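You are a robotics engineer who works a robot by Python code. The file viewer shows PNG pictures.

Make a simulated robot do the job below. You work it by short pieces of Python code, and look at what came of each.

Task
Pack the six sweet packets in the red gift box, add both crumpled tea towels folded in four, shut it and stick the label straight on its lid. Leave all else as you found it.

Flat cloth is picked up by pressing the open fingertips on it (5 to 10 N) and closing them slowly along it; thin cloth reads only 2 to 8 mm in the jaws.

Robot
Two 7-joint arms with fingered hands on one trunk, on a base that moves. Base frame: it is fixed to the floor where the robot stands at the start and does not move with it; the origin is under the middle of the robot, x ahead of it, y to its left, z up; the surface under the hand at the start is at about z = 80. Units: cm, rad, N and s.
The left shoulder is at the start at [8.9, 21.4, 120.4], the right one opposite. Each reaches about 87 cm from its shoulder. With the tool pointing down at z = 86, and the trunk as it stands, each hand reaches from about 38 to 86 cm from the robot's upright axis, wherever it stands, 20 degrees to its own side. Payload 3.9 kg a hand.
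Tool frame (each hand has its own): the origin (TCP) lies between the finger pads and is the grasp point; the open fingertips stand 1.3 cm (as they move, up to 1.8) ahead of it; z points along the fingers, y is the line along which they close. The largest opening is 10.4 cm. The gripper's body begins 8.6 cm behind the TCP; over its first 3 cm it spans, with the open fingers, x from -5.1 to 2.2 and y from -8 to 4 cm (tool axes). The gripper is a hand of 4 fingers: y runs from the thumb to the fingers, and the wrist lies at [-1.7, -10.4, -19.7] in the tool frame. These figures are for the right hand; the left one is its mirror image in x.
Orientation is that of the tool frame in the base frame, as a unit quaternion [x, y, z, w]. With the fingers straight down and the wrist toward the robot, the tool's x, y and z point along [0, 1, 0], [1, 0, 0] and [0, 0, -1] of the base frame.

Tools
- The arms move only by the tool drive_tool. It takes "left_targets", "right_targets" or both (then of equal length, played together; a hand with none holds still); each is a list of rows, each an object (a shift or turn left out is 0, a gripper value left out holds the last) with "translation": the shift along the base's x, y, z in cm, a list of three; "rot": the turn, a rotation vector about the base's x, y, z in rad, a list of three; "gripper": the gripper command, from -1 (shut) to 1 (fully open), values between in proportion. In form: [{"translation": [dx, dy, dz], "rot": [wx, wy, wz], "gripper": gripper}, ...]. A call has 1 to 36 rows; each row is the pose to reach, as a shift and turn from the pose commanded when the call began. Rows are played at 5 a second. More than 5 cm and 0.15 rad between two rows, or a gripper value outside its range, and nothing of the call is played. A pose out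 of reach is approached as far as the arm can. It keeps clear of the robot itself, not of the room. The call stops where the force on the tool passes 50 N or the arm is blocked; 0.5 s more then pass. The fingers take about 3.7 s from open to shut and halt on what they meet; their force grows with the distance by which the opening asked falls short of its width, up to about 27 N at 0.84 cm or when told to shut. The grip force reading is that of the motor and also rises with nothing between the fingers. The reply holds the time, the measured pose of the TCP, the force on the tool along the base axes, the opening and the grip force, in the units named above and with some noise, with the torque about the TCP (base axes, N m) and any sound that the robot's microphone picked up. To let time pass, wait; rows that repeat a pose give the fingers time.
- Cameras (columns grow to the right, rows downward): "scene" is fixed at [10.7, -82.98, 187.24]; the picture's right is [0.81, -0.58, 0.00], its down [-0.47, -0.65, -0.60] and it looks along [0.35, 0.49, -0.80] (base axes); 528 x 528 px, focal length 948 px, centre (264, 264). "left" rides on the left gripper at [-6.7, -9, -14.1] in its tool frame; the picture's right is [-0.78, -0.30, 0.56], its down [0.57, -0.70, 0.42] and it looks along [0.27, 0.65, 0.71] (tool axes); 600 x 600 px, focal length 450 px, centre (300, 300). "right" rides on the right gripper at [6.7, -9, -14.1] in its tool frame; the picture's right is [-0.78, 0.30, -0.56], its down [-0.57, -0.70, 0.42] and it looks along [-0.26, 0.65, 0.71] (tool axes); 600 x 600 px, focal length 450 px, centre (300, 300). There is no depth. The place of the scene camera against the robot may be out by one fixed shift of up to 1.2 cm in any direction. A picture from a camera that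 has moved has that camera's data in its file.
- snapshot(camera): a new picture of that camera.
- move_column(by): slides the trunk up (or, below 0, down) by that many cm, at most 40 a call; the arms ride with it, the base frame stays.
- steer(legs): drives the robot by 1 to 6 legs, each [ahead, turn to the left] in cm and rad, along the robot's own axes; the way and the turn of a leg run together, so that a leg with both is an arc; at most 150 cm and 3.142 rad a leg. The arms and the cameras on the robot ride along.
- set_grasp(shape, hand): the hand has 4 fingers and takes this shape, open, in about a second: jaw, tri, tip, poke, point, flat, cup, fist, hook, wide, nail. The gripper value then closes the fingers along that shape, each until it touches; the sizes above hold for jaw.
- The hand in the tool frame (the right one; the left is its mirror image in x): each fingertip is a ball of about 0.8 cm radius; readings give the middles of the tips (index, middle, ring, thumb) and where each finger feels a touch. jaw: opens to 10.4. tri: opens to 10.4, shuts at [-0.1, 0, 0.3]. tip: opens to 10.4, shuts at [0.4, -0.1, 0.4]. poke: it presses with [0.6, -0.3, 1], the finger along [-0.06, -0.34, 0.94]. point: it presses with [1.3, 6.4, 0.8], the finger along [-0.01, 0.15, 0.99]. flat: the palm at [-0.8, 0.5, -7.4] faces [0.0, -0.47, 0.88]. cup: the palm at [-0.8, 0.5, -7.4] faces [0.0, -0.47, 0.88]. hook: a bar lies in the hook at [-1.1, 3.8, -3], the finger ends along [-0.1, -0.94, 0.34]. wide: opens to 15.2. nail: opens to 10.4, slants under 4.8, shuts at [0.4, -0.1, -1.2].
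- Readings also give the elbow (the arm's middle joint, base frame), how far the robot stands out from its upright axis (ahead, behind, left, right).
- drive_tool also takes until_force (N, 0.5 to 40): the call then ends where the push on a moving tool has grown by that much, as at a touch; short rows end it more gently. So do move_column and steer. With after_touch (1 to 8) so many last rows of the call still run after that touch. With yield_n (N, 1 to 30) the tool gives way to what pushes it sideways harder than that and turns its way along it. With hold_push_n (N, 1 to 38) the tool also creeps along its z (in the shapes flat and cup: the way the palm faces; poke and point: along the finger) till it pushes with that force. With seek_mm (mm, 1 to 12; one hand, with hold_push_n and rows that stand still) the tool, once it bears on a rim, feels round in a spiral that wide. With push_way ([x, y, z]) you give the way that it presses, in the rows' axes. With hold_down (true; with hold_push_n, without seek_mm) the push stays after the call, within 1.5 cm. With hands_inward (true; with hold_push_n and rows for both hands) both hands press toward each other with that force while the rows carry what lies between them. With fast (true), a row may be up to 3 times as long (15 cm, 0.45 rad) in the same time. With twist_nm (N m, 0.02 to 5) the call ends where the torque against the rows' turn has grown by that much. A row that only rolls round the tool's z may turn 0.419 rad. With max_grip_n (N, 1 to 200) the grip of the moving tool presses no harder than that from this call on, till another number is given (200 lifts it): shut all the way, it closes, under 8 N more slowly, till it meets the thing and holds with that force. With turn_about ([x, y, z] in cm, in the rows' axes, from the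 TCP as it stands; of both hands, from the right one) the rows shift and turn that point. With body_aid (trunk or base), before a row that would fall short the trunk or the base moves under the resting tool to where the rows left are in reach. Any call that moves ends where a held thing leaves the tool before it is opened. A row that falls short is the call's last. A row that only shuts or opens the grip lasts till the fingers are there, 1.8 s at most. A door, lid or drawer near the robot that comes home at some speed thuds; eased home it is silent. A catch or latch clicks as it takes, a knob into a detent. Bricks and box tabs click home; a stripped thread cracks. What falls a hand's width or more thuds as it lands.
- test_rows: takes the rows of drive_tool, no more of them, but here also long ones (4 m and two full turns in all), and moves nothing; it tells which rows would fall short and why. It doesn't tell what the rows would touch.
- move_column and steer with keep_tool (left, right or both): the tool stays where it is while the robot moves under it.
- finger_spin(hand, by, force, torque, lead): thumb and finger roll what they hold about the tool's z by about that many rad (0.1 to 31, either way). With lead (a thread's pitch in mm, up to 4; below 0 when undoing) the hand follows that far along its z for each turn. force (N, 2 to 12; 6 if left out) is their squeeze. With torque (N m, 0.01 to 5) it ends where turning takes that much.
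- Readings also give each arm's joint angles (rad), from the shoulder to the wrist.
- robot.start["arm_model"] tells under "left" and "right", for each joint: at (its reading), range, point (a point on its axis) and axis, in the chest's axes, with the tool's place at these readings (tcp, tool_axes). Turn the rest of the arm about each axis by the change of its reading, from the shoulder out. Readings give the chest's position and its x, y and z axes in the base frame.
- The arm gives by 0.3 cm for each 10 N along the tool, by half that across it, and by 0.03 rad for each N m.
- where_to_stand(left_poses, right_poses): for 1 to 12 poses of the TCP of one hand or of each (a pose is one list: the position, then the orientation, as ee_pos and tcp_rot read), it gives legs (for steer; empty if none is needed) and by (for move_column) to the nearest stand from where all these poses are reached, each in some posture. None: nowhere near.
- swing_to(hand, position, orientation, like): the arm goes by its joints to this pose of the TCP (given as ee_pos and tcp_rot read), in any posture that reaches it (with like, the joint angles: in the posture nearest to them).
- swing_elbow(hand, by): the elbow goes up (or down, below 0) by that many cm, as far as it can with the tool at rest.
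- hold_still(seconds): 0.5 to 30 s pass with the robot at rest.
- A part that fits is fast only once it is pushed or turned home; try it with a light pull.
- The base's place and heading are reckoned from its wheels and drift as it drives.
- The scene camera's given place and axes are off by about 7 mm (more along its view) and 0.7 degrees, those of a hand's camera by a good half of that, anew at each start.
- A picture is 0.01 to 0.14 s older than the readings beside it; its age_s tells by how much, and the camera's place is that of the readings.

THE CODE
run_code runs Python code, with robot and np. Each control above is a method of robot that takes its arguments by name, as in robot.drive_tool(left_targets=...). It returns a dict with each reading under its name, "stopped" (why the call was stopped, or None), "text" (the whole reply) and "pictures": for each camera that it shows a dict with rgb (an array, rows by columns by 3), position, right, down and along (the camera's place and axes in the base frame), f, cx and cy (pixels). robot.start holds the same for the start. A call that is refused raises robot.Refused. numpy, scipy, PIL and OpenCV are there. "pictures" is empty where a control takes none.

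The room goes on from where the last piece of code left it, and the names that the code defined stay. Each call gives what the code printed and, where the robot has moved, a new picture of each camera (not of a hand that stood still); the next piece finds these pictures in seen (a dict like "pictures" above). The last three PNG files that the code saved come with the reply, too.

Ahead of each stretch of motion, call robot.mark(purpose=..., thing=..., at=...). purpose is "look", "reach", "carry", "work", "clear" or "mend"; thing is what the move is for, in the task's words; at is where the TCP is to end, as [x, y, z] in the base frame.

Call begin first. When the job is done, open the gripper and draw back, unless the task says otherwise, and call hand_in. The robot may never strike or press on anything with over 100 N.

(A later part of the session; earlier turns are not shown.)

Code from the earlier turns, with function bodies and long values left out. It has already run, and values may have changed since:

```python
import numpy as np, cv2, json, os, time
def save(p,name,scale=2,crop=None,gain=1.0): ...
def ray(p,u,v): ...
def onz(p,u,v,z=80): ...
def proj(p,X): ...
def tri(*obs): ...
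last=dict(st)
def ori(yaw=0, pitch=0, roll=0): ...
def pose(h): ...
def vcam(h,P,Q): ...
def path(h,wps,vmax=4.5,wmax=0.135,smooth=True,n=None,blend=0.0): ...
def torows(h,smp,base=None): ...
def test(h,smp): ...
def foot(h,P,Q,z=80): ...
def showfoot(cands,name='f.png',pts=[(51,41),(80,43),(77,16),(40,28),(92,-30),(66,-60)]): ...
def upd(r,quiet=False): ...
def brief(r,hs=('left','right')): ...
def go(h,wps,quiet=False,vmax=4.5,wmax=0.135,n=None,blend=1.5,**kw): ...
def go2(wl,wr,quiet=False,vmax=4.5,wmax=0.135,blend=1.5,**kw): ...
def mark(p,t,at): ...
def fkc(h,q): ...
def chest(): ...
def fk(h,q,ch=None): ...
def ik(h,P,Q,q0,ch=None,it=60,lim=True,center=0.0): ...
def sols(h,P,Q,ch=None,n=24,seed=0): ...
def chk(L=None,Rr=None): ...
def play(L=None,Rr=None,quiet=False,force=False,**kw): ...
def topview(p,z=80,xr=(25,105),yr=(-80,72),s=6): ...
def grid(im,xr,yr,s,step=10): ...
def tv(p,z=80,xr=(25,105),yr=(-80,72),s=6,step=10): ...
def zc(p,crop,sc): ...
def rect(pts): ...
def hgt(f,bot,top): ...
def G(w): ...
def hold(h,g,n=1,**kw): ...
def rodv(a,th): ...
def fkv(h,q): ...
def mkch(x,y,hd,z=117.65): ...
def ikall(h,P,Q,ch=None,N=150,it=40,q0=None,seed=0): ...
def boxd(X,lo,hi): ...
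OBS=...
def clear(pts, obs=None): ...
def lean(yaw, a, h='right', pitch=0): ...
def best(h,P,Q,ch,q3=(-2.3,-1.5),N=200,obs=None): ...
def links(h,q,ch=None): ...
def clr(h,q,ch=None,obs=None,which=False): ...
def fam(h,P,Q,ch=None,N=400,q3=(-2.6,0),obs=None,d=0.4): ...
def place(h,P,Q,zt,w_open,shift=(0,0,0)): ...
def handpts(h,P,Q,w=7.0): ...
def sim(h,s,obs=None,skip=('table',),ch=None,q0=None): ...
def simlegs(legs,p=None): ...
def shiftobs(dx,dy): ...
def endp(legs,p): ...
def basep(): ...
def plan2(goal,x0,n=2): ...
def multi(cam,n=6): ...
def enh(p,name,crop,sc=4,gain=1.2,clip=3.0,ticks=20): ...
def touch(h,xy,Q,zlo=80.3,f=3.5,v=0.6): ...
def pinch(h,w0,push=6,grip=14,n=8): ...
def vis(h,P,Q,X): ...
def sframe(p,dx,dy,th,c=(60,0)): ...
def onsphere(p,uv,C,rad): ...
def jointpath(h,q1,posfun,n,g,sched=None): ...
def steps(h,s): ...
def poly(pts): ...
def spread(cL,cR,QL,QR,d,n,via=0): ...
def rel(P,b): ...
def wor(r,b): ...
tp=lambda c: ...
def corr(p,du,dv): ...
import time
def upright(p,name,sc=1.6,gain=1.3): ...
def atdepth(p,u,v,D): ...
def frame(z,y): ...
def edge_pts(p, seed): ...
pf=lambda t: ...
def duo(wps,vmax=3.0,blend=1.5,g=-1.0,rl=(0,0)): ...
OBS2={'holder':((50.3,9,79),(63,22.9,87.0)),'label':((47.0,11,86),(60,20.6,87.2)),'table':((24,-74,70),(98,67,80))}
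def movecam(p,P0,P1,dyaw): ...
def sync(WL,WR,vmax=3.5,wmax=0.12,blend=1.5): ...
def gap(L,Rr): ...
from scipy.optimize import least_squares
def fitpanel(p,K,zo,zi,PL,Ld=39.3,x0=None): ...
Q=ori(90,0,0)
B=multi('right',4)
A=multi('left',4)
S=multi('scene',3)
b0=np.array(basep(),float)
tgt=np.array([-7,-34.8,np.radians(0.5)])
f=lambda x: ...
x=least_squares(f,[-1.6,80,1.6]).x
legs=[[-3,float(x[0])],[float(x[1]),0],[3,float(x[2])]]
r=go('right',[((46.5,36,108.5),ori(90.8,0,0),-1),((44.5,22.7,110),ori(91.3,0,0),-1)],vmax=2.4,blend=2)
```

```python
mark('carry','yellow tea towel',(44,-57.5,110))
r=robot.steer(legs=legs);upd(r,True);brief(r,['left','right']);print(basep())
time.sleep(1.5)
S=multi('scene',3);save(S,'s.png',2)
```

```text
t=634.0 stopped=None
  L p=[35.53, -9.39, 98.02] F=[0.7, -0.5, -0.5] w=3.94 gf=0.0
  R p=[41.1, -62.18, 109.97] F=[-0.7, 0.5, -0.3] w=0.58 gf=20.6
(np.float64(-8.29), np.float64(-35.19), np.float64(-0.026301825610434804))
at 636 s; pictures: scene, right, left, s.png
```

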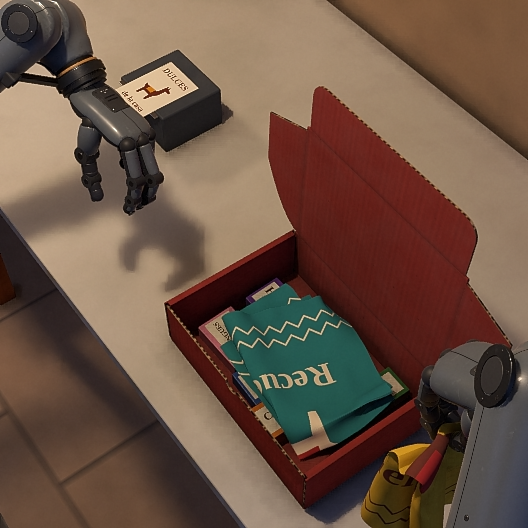

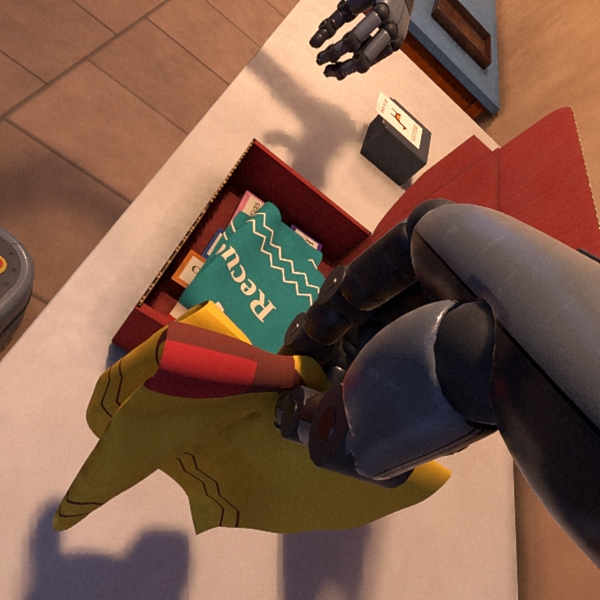

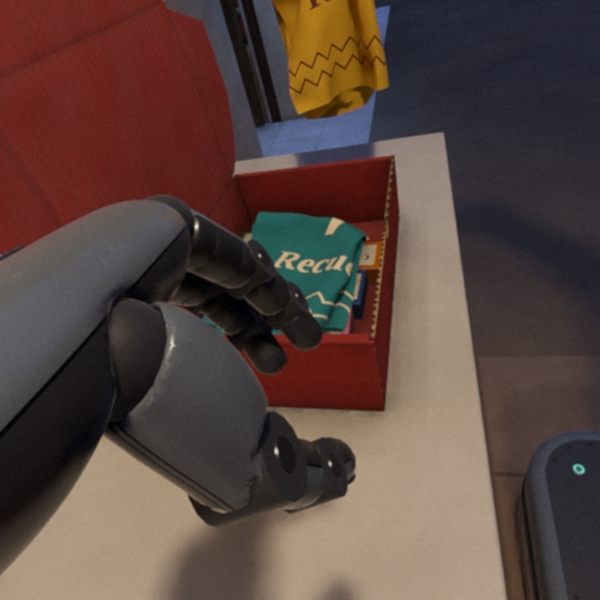

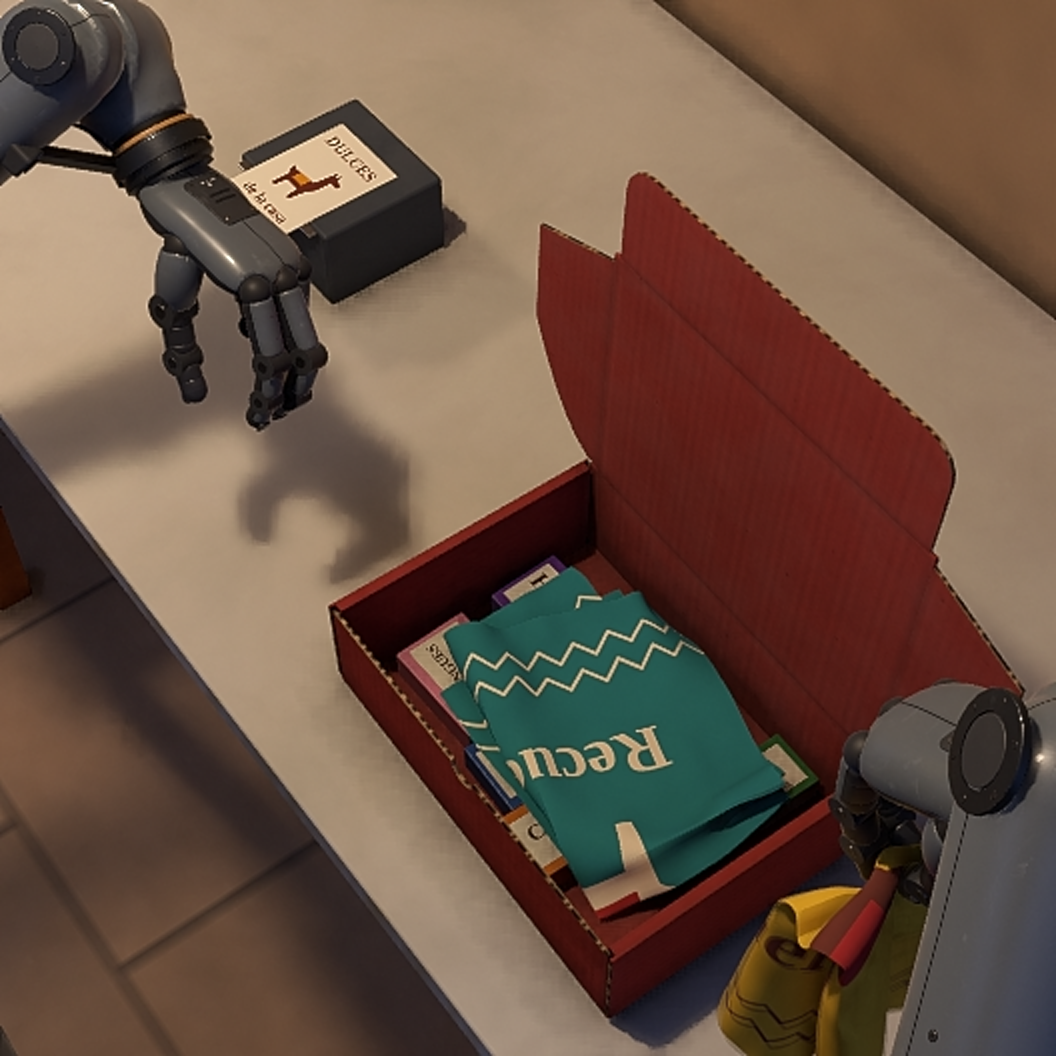

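```python
B=multi('right',5);A=multi('left',5);Bc=corr(B,2,5.5);Ac=corr(A,4,5)
enh(B,'b.png',(10,120,470,560),sc=2.5,clip=2.0);enh(A,'a.png',(200,0,420,430),sc=2.7,clip=2.0)
print('R rim',[onz(Bc,*uv,87.9).round(1) for uv in [(254,139),(372,234),(111,341)]])
print('L rim',[onz(Ac,*uv,87.9).round(1) for uv in [(234,175),(394,156),(375,341)]],onz(Ac,384,410,80))
print('tri',tri((Bc,254,139),(Ac,375,341)),tri((Bc,111,341),(Ac,394,156)))
```

```text
R rim [array([ 33.8, -19.5,  87.9]), array([ 54.6, -19.5,  87.9]), array([ 33.8, -53.8,  87.9])]
L rim [array([ 57. , -54.3,  87.9]), array([ 35. , -53.4,  87.9]), array([ 34.9, -22. ,  87.9])] [ 35.13 -21.55  80.  ]
tri (array([ 34.24, -20.93,  88.98]), [0.46, 0.46]) (array([ 34.43, -53.66,  87.77]), [0.64, 0.64])
at 636 s; pictures: b.png, a.png
```

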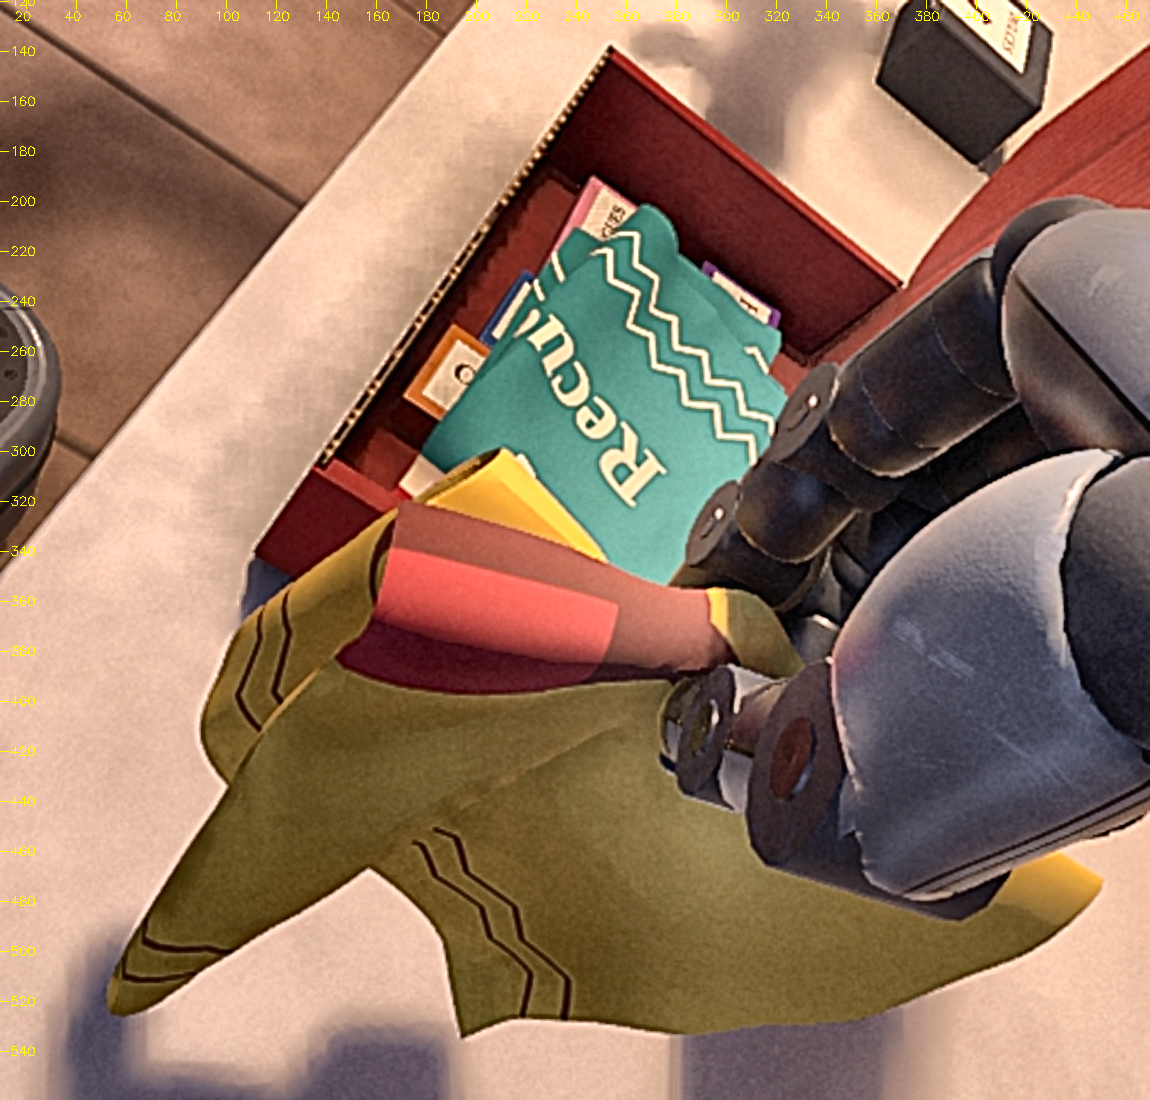

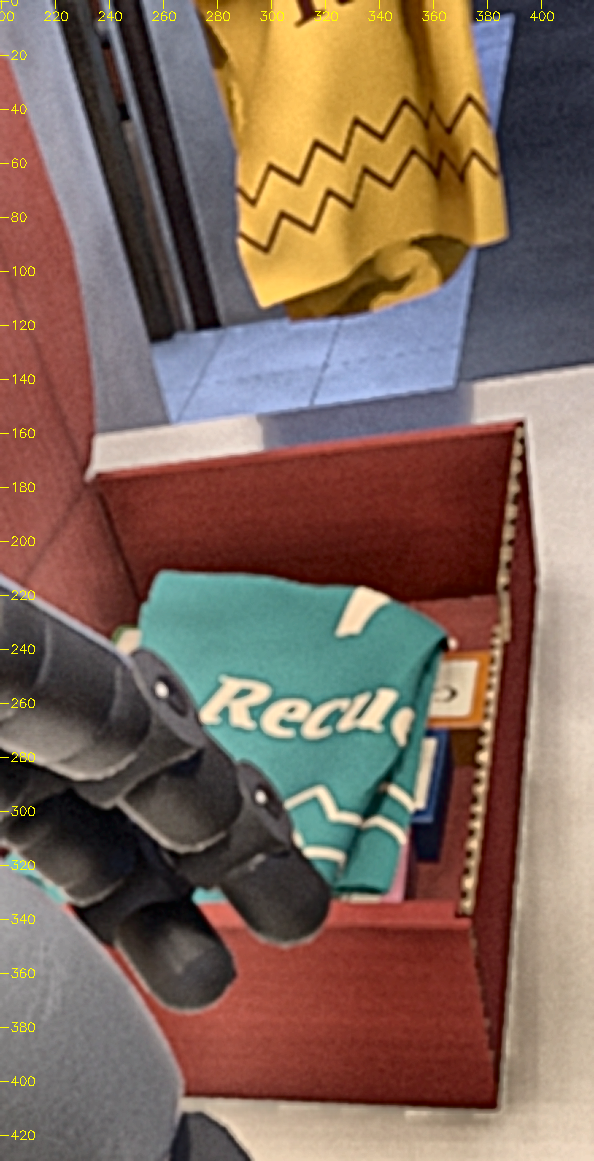

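```python
print('R',onz(Bc,137,305,87.9),onz(Bc,111,341,80))
print('tri FR',tri((Bc,137,305),(Ac,394,156)))
# scene frame from the left fingertips
PL,QL=pose('left');tips=PL+QL.apply(np.array(last['left_fingertips']));print(tips)
enh(S,'s.png',(60,120,200,240),sc=7,clip=2.0)
for dx,dy,th in ((-4.75,0.4,0.8),):
    Sc=sframe(S,dx,dy,th);print(proj(Sc,tips))
    print([onz(Sc,*uv,z).round(1) for uv,z in [((165,304),87.9),((294,231),87.9),((304,476),87.9),((305,507),80),((169,337),80)]])
```

```text
R [ 33.83 -49.66  87.9 ] [ 33.75 -50.03  80.  ]
tri FR (array([ 34.3 , -50.39,  89.2 ]), [0.47, 0.47])
[[ 35.88 -12.17  98.43]
 [ 37.58 -11.55  97.7 ]
 [ 39.35  -5.97 101.5 ]
 [ 34.17  -6.99  97.28]]
[[125.7  210.75]
 [135.87 205.38]
 [122.34 151.14]
 [ 94.33 196.61]]
[array([ 35.7, -20.1,  87.9]), array([ 56.1, -19.8,  87.9]), array([ 36.4, -49. ,  87.9]), array([ 36.5, -49.5,  80. ]), array([ 35.6, -19.9,  80. ])]
at 636 s; pictures: s.png
```

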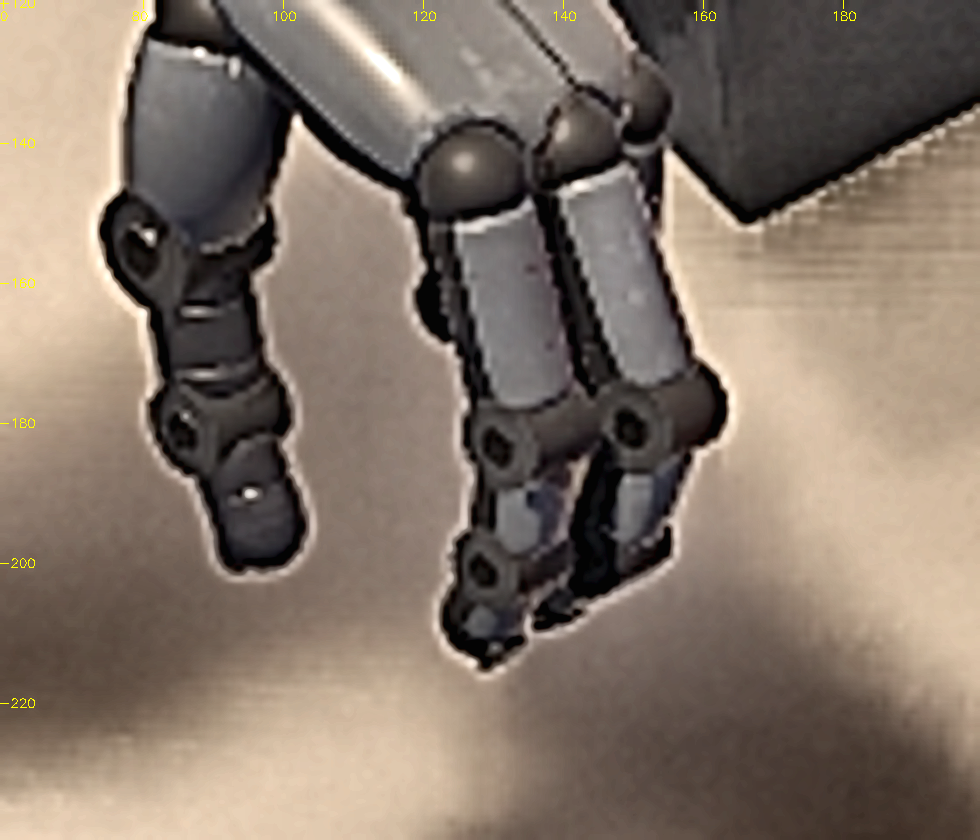

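```python
OBS.update({'box':([34.7,-50.2,80],[55.1,-20.5,87.9]),'lid':([55,-50.2,80],[57,-20.5,115]),'flaps':([55,-57,88],[57,-14,106])})
OBS['holder']=([50.5,9.0,80],[63.5,22.2,86.8])
s=path('right',[((44.3,-57,103),ori(90,0,0),-1),((44.6,-49,100.5),ori(90,-4,0),-1),((44.7,-40,96),ori(90,-10,0),-1)],2.0,0.1,blend=1.5)
print(len(s),chk(None,s)[0]);sim('right',s)
mark('carry','yellow tea towel',(44.7,-29.5,87))
r=play(None,s)
B=multi('right',3);A=multi('left',4);S=multi('scene',3);upright(B,'r.png');enh(A,'a.png',(200,0,440,400),sc=2.8,clip=2.0);enh(S,'s.png',(140,180,528,528),sc=3)
```

```text
15 True
sim: n=15 ikfail=0 arm 4.4 (lid4 row 14) hand 5.0 (lid row 14) qend=[ 0.92  0.68 -0.71  1.84  1.42 -1.52 -0.48]
t=639.9 stopped=None
  R p=[44.71, -39.94, 96.0] F=[-1.0, 0.0, -0.7] w=0.58 gf=21.0
  extra: {"right joints allow a turn about the tool's z of": [3.142, -2.618]}
at 641 s; pictures: scene, right, r.png, a.png, s.png
```

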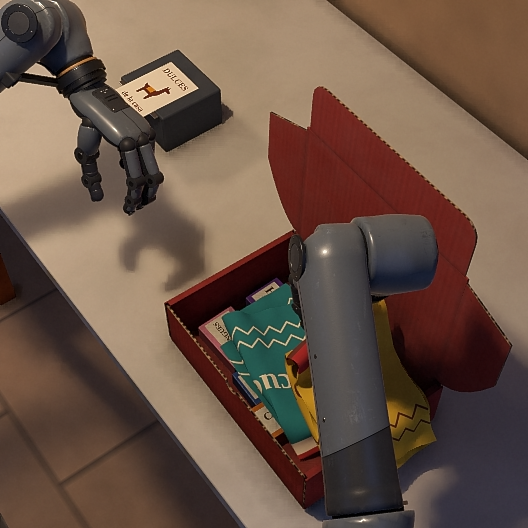

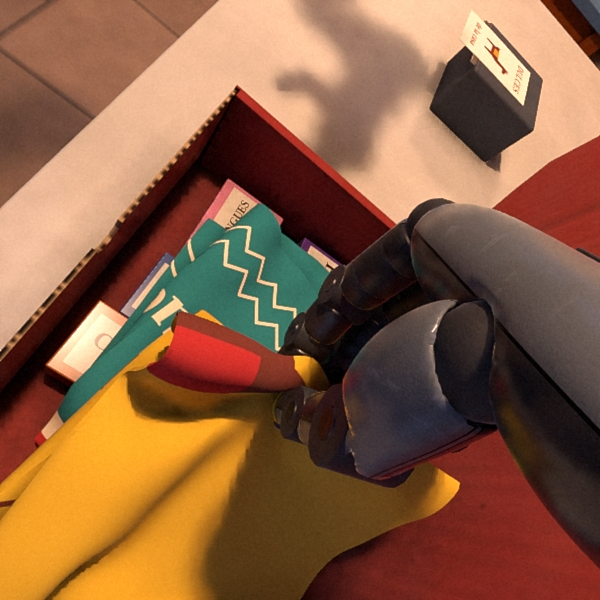

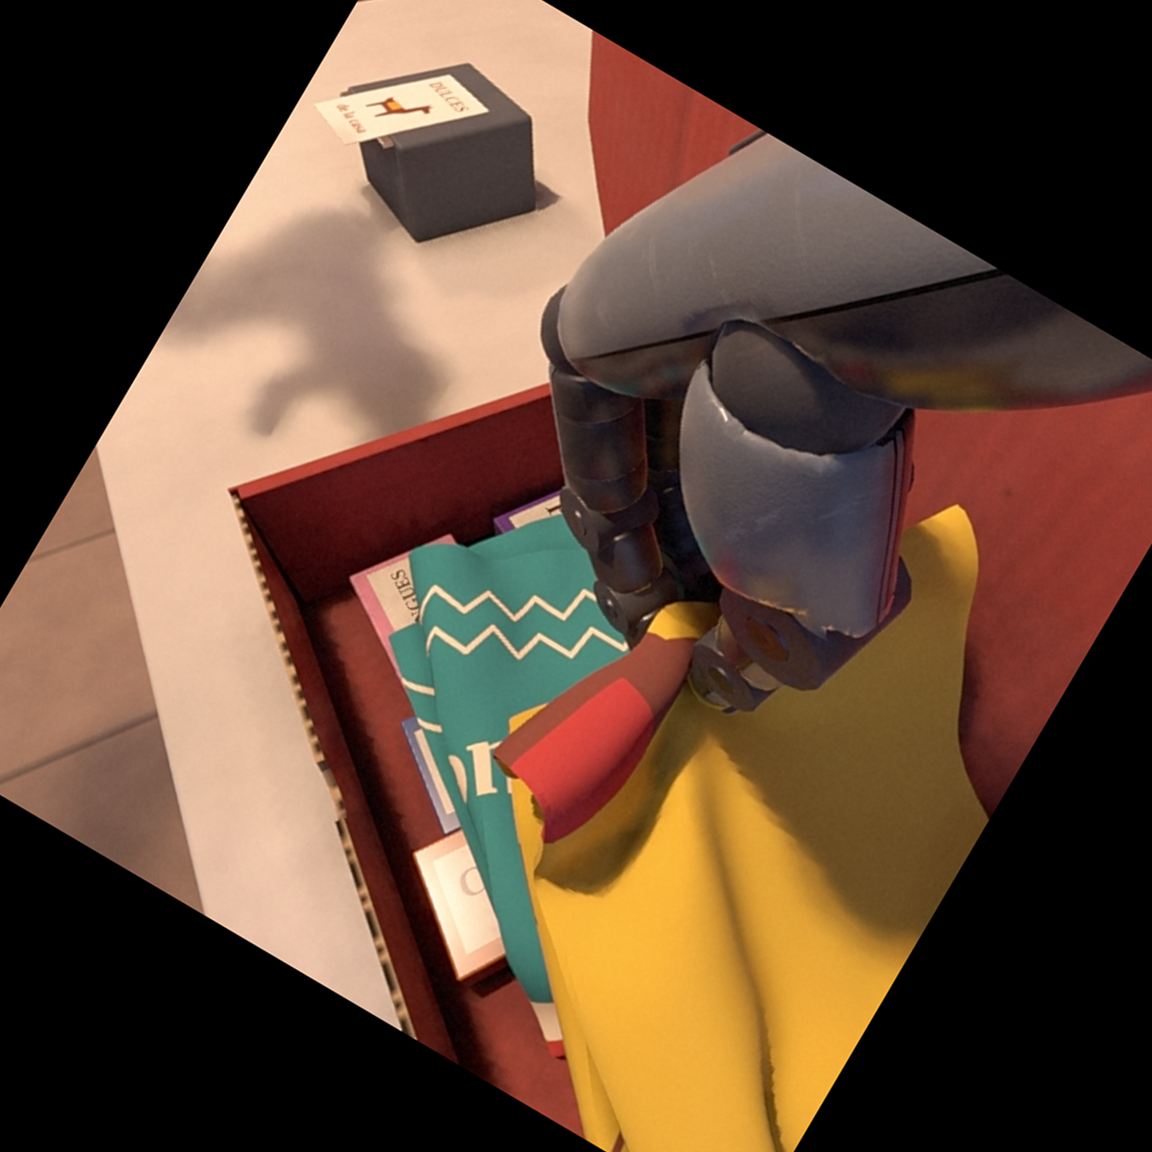

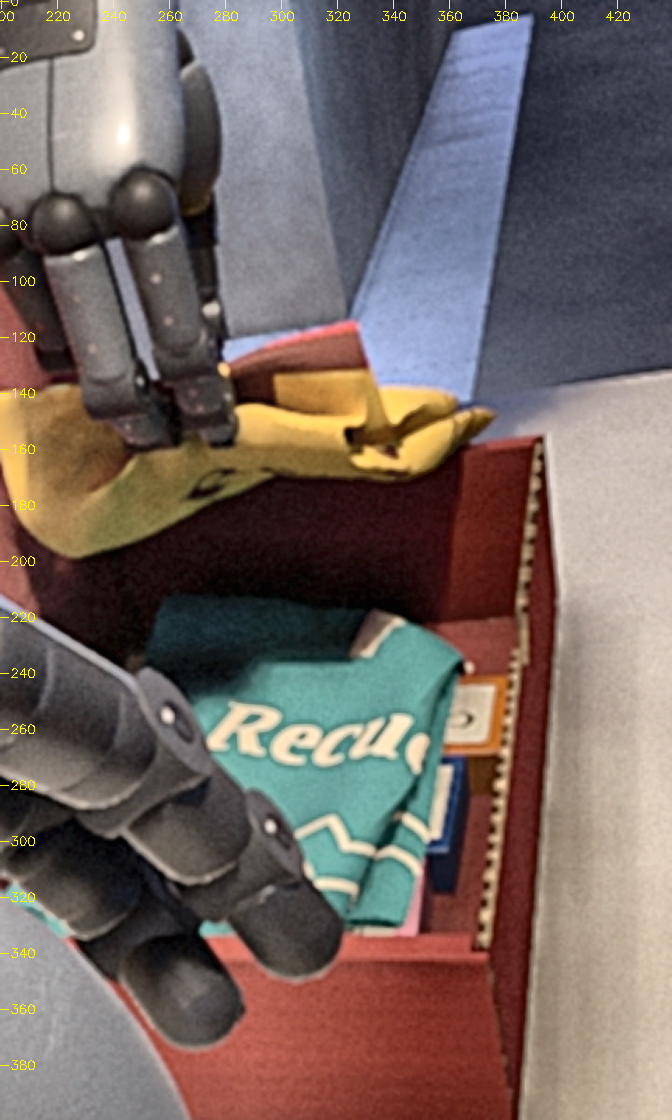

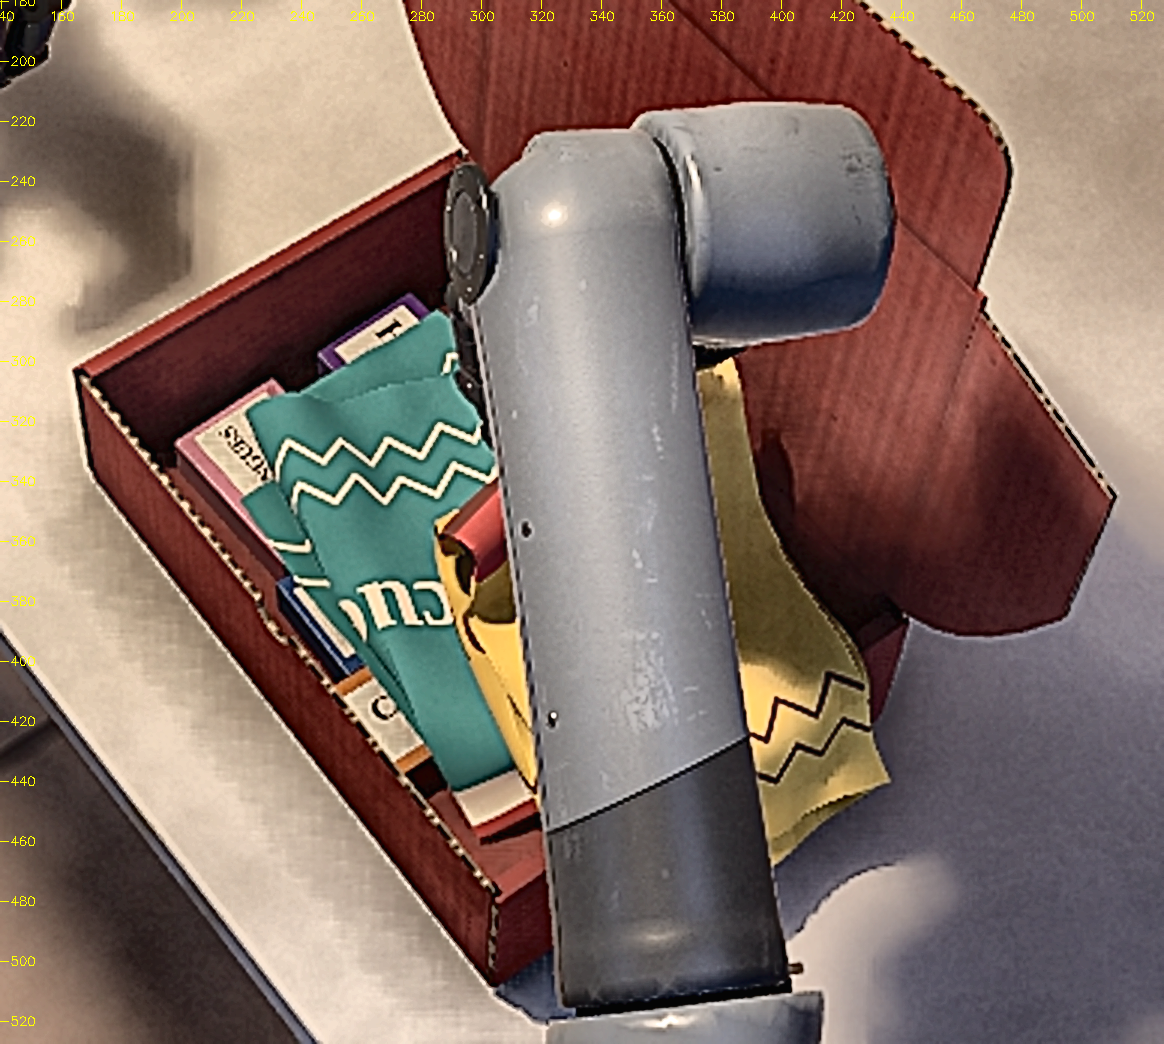

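```python
s=path('right',[((44.7,-34,92.3),ori(90,-14,0),-1),((44.7,-30.3,89.6),ori(90,-17,0),-1),((44.7,-29.4,88.0),ori(90,-18,0),-1)],1.6,0.1,blend=1.0)
print(len(s),chk(None,s)[0]);sim('right',s,skip=('table','box'))
r=play(None,s)
time.sleep(0.5)
B=multi('right',3);A=multi('left',4);S=multi('scene',3);upright(B,'r.png');enh(A,'a.png',(180,60,440,400),sc=3.2,clip=2.0);enh(S,'s.png',(140,180,528,528),sc=3)
```

```text
10 True
sim: n=10 ikfail=0 arm 4.4 (lid3 row 5) hand 5.0 (lid row 5) qend=[ 1.04  0.37 -0.98  1.56  1.2  -1.44 -0.38]
t=643.0 stopped=None
  R p=[44.71, -29.44, 88.03] F=[-0.6, 0.2, -0.4] w=0.58 gf=20.9
  extra: {"right joints allow a turn about the tool's z of": [1.92, -1.047]}
at 644 s; pictures: scene, right, r.png, a.png, s.png
```

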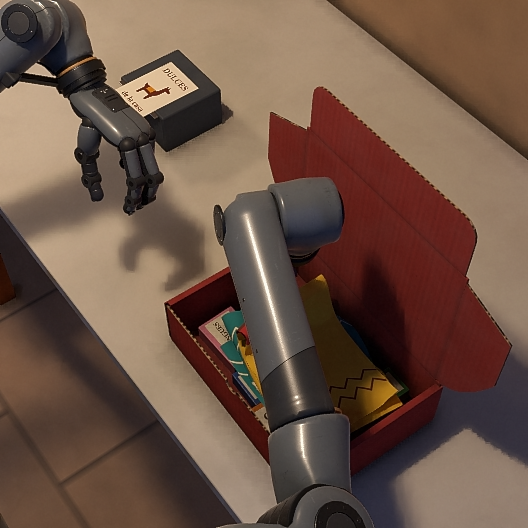

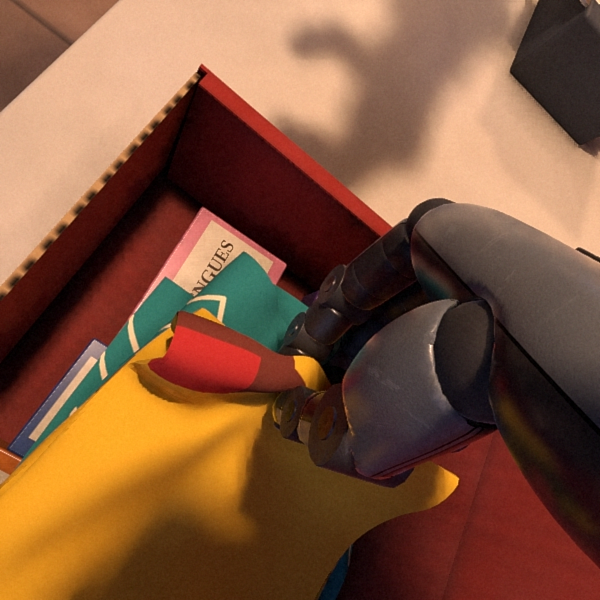

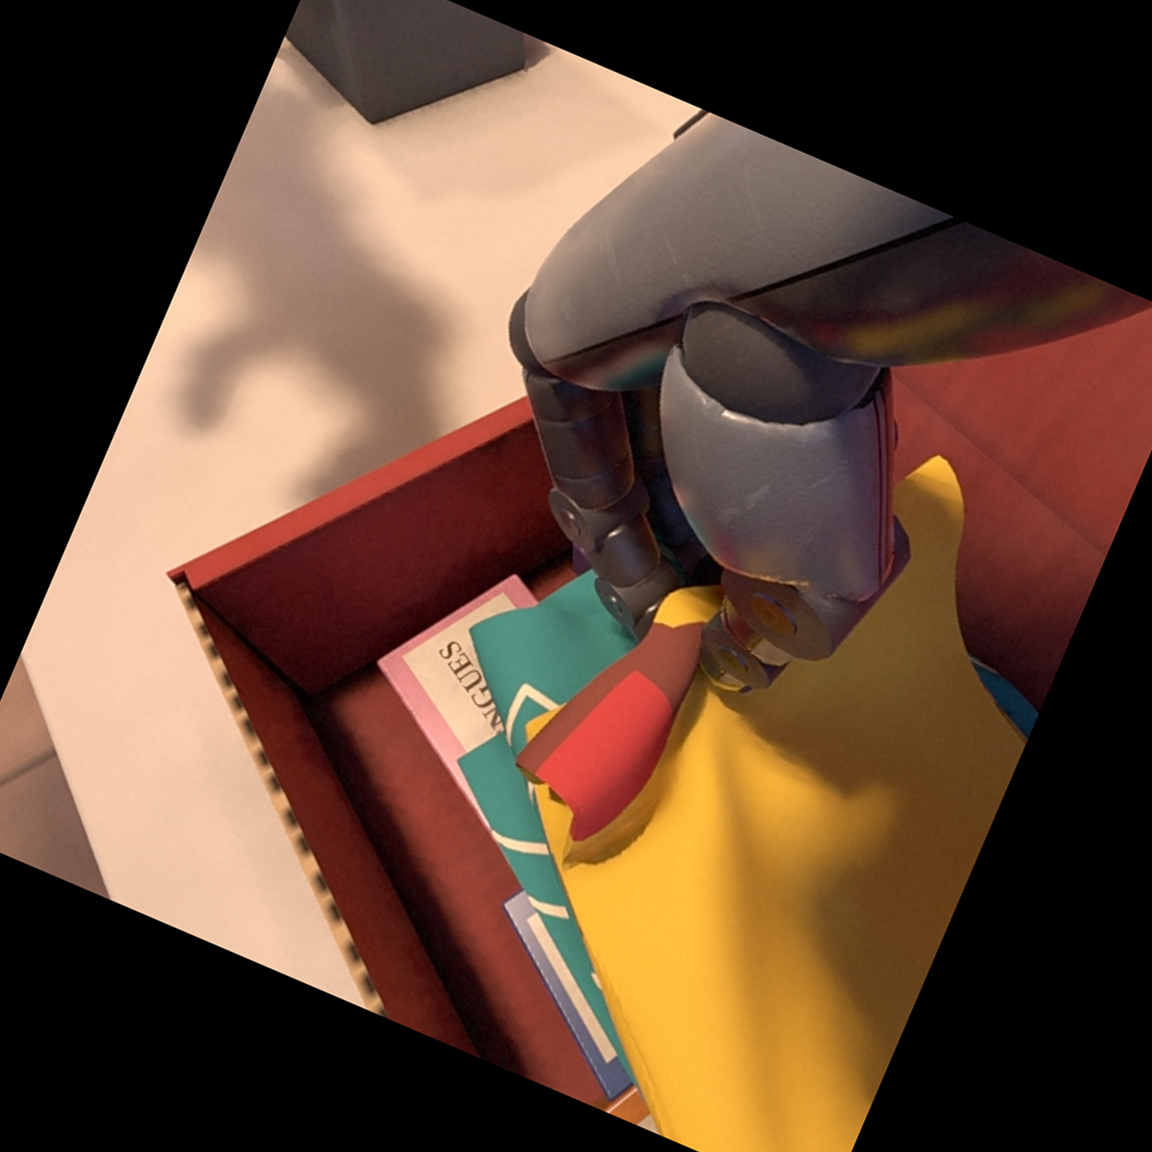

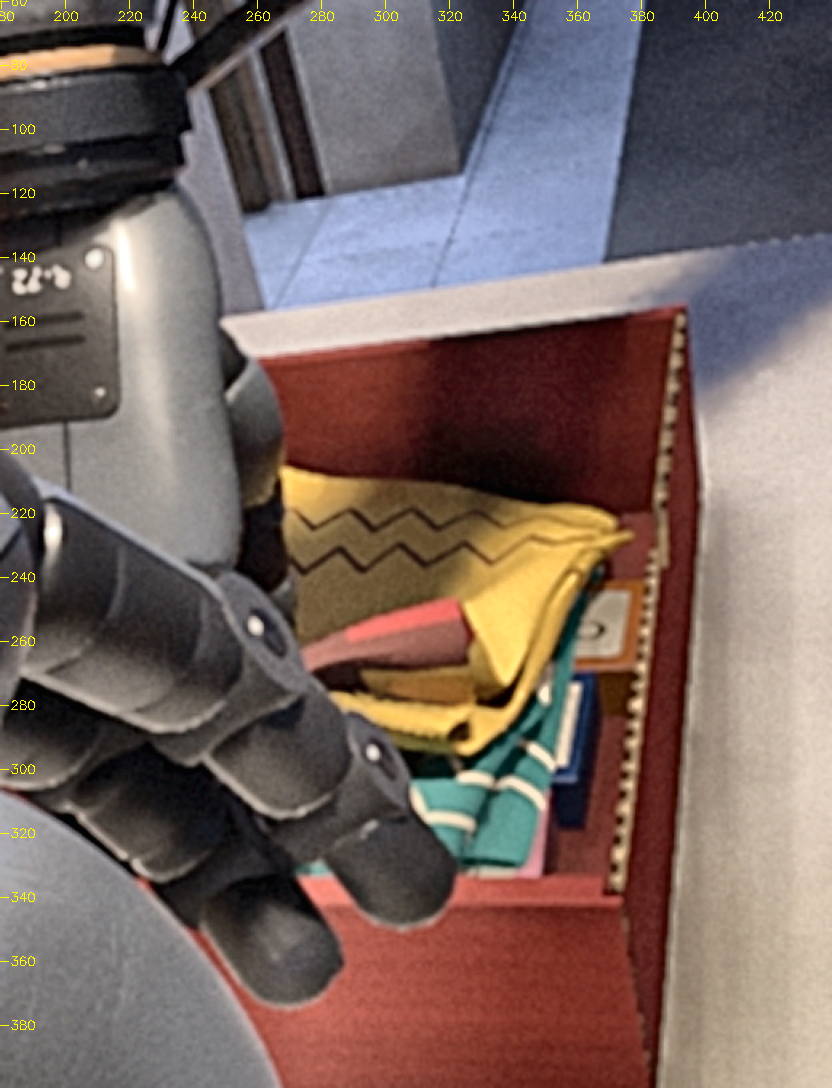

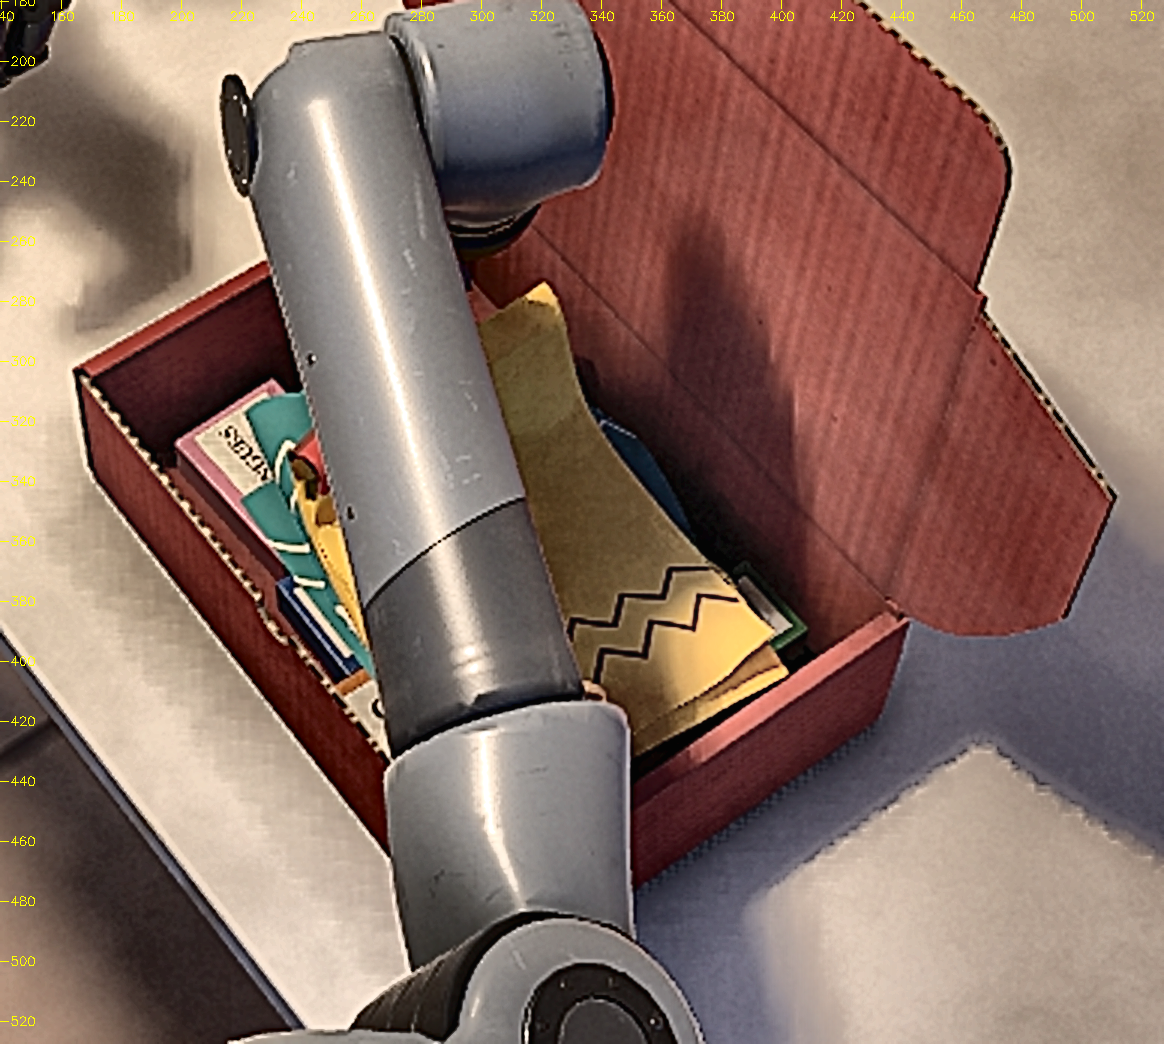

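```python
P,Q=pose('right');g=G(3.0)
mark('clear','yellow tea towel',(43,-46,103))
s=[(P+[0,0.2,-0.3],Q,G(1.8)),(P+[0,0.2,-0.3],Q,g),(P+[0,0.2,-0.2],Q,g),(P+[0,0.3,0.2],Q,g),(P+[0,0.7,1.4],Q,g),(P+[0,1.3,3.2],Q,g),(P+[0,1.6,5.5],Q,g),(P+[0,1.2,8],ori(90,-15,0),g)]
r=play(None,s)
B=multi('right',3);A=multi('left',4);upright(B,'r.png');enh(A,'a.png',(180,60,440,400),sc=3.2,clip=2.0)
```

```text
t=647.1 stopped=None
  R p=[44.69, -28.21, 96.0] F=[-0.4, 0.3, -0.5] w=3.14 gf=0.0
  extra: {"right joints allow a turn about the tool's z of": [1.745, -1.222]}
at 647 s; pictures: scene, right, r.png, a.png
```

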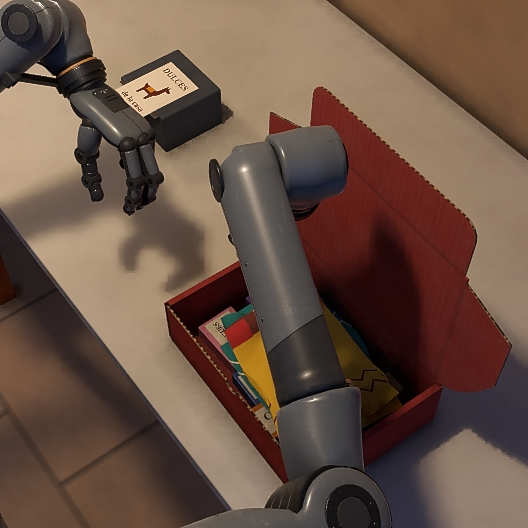

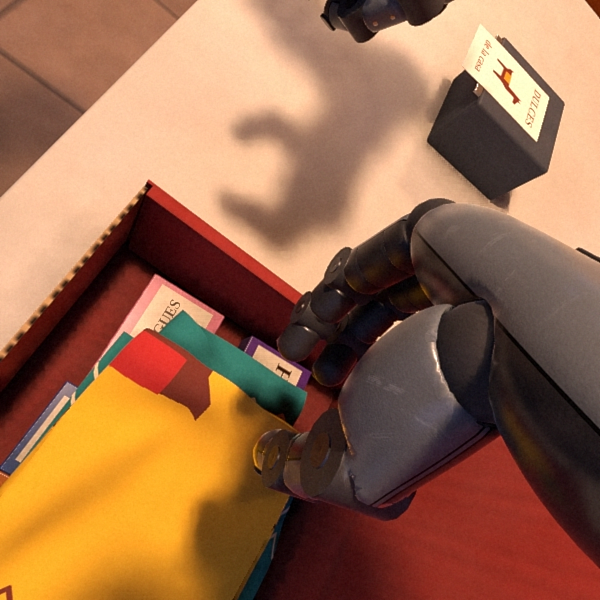

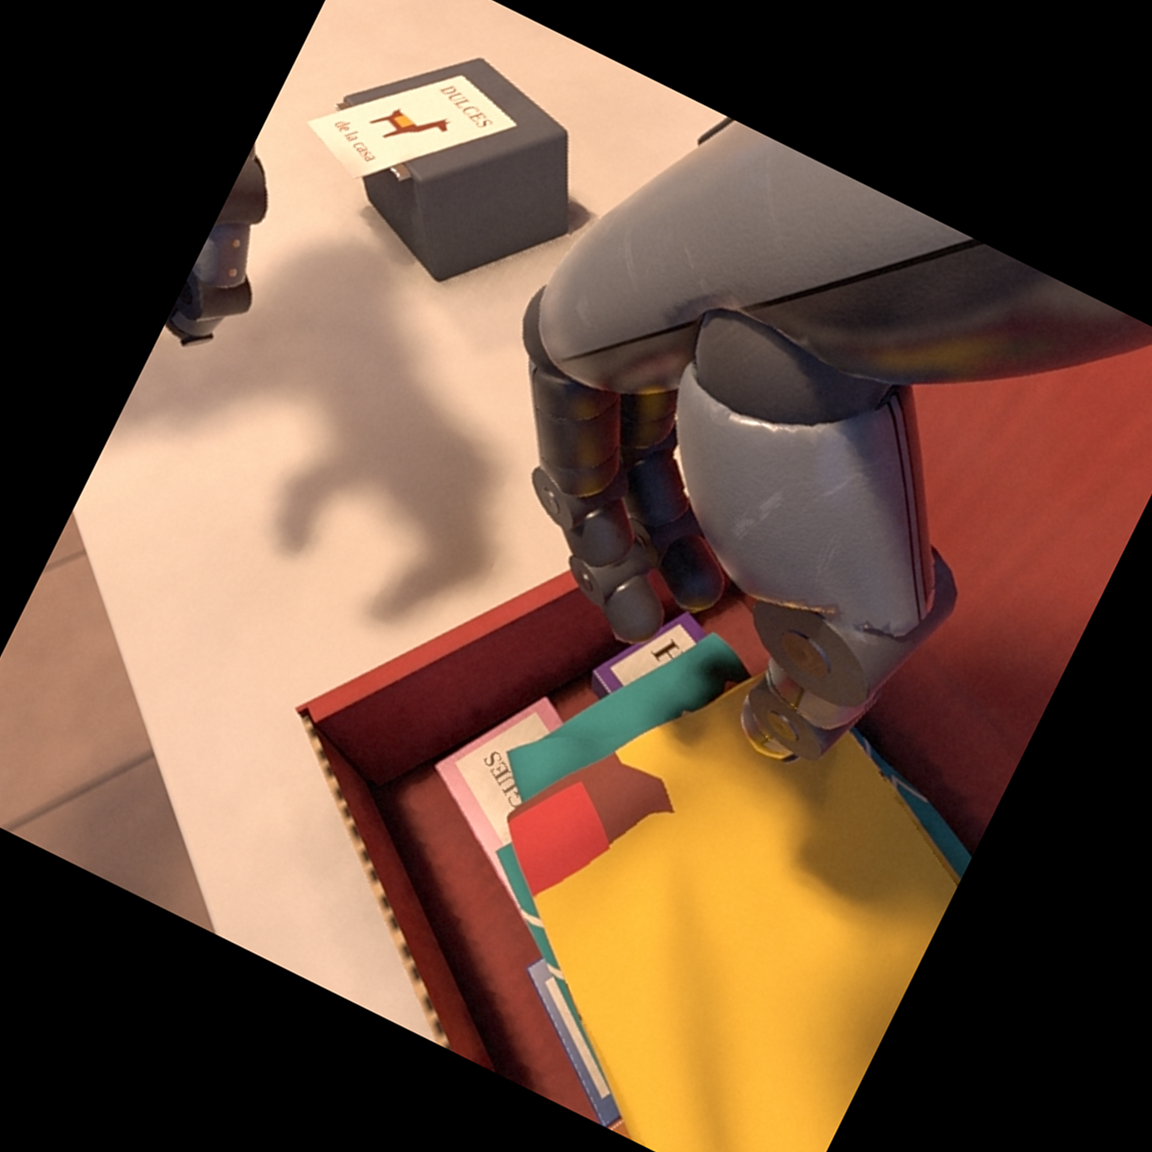

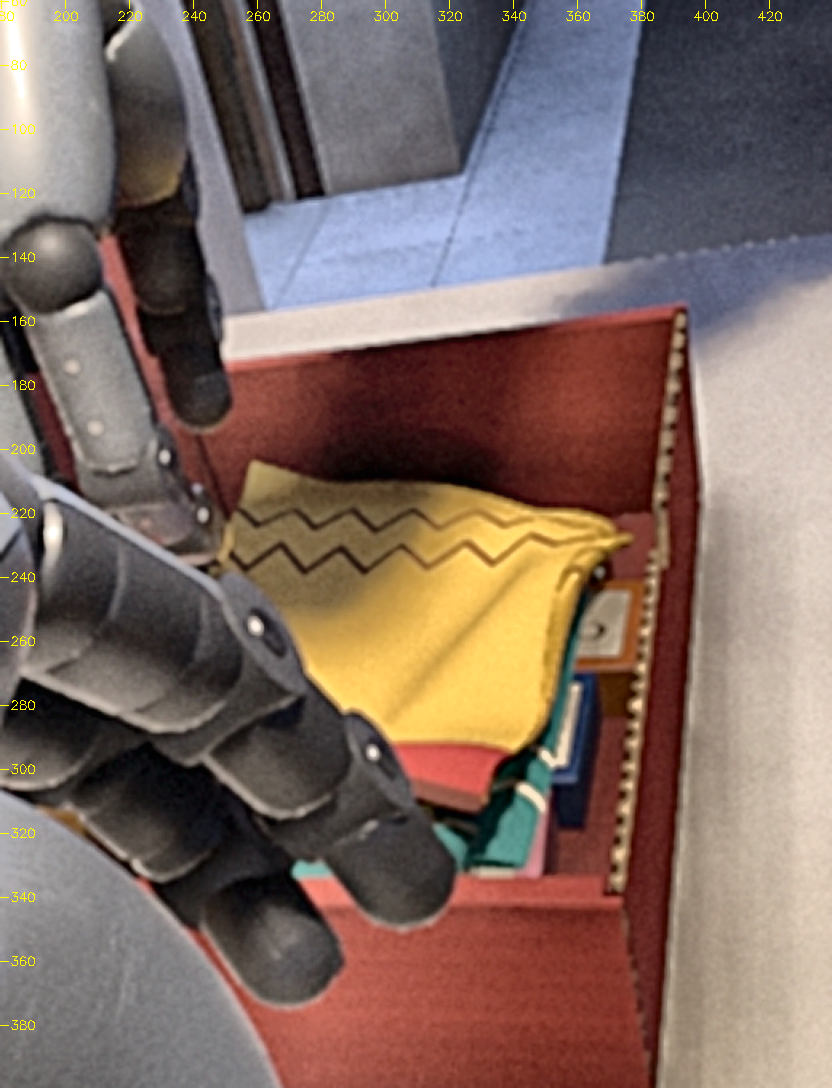

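```python
S=multi('scene',10)
enh(S,'s1.png',(250,70,400,250),sc=6,clip=3.0,ticks=10)
enh(S,'s2.png',(380,190,528,420),sc=5,clip=3.0,ticks=10)
A=multi('left',8);enh(A,'a.png',(0,0,300,260),sc=3.5,clip=3.0)
```

```text
at 647 s; pictures: s1.png, s2.png, a.png
```

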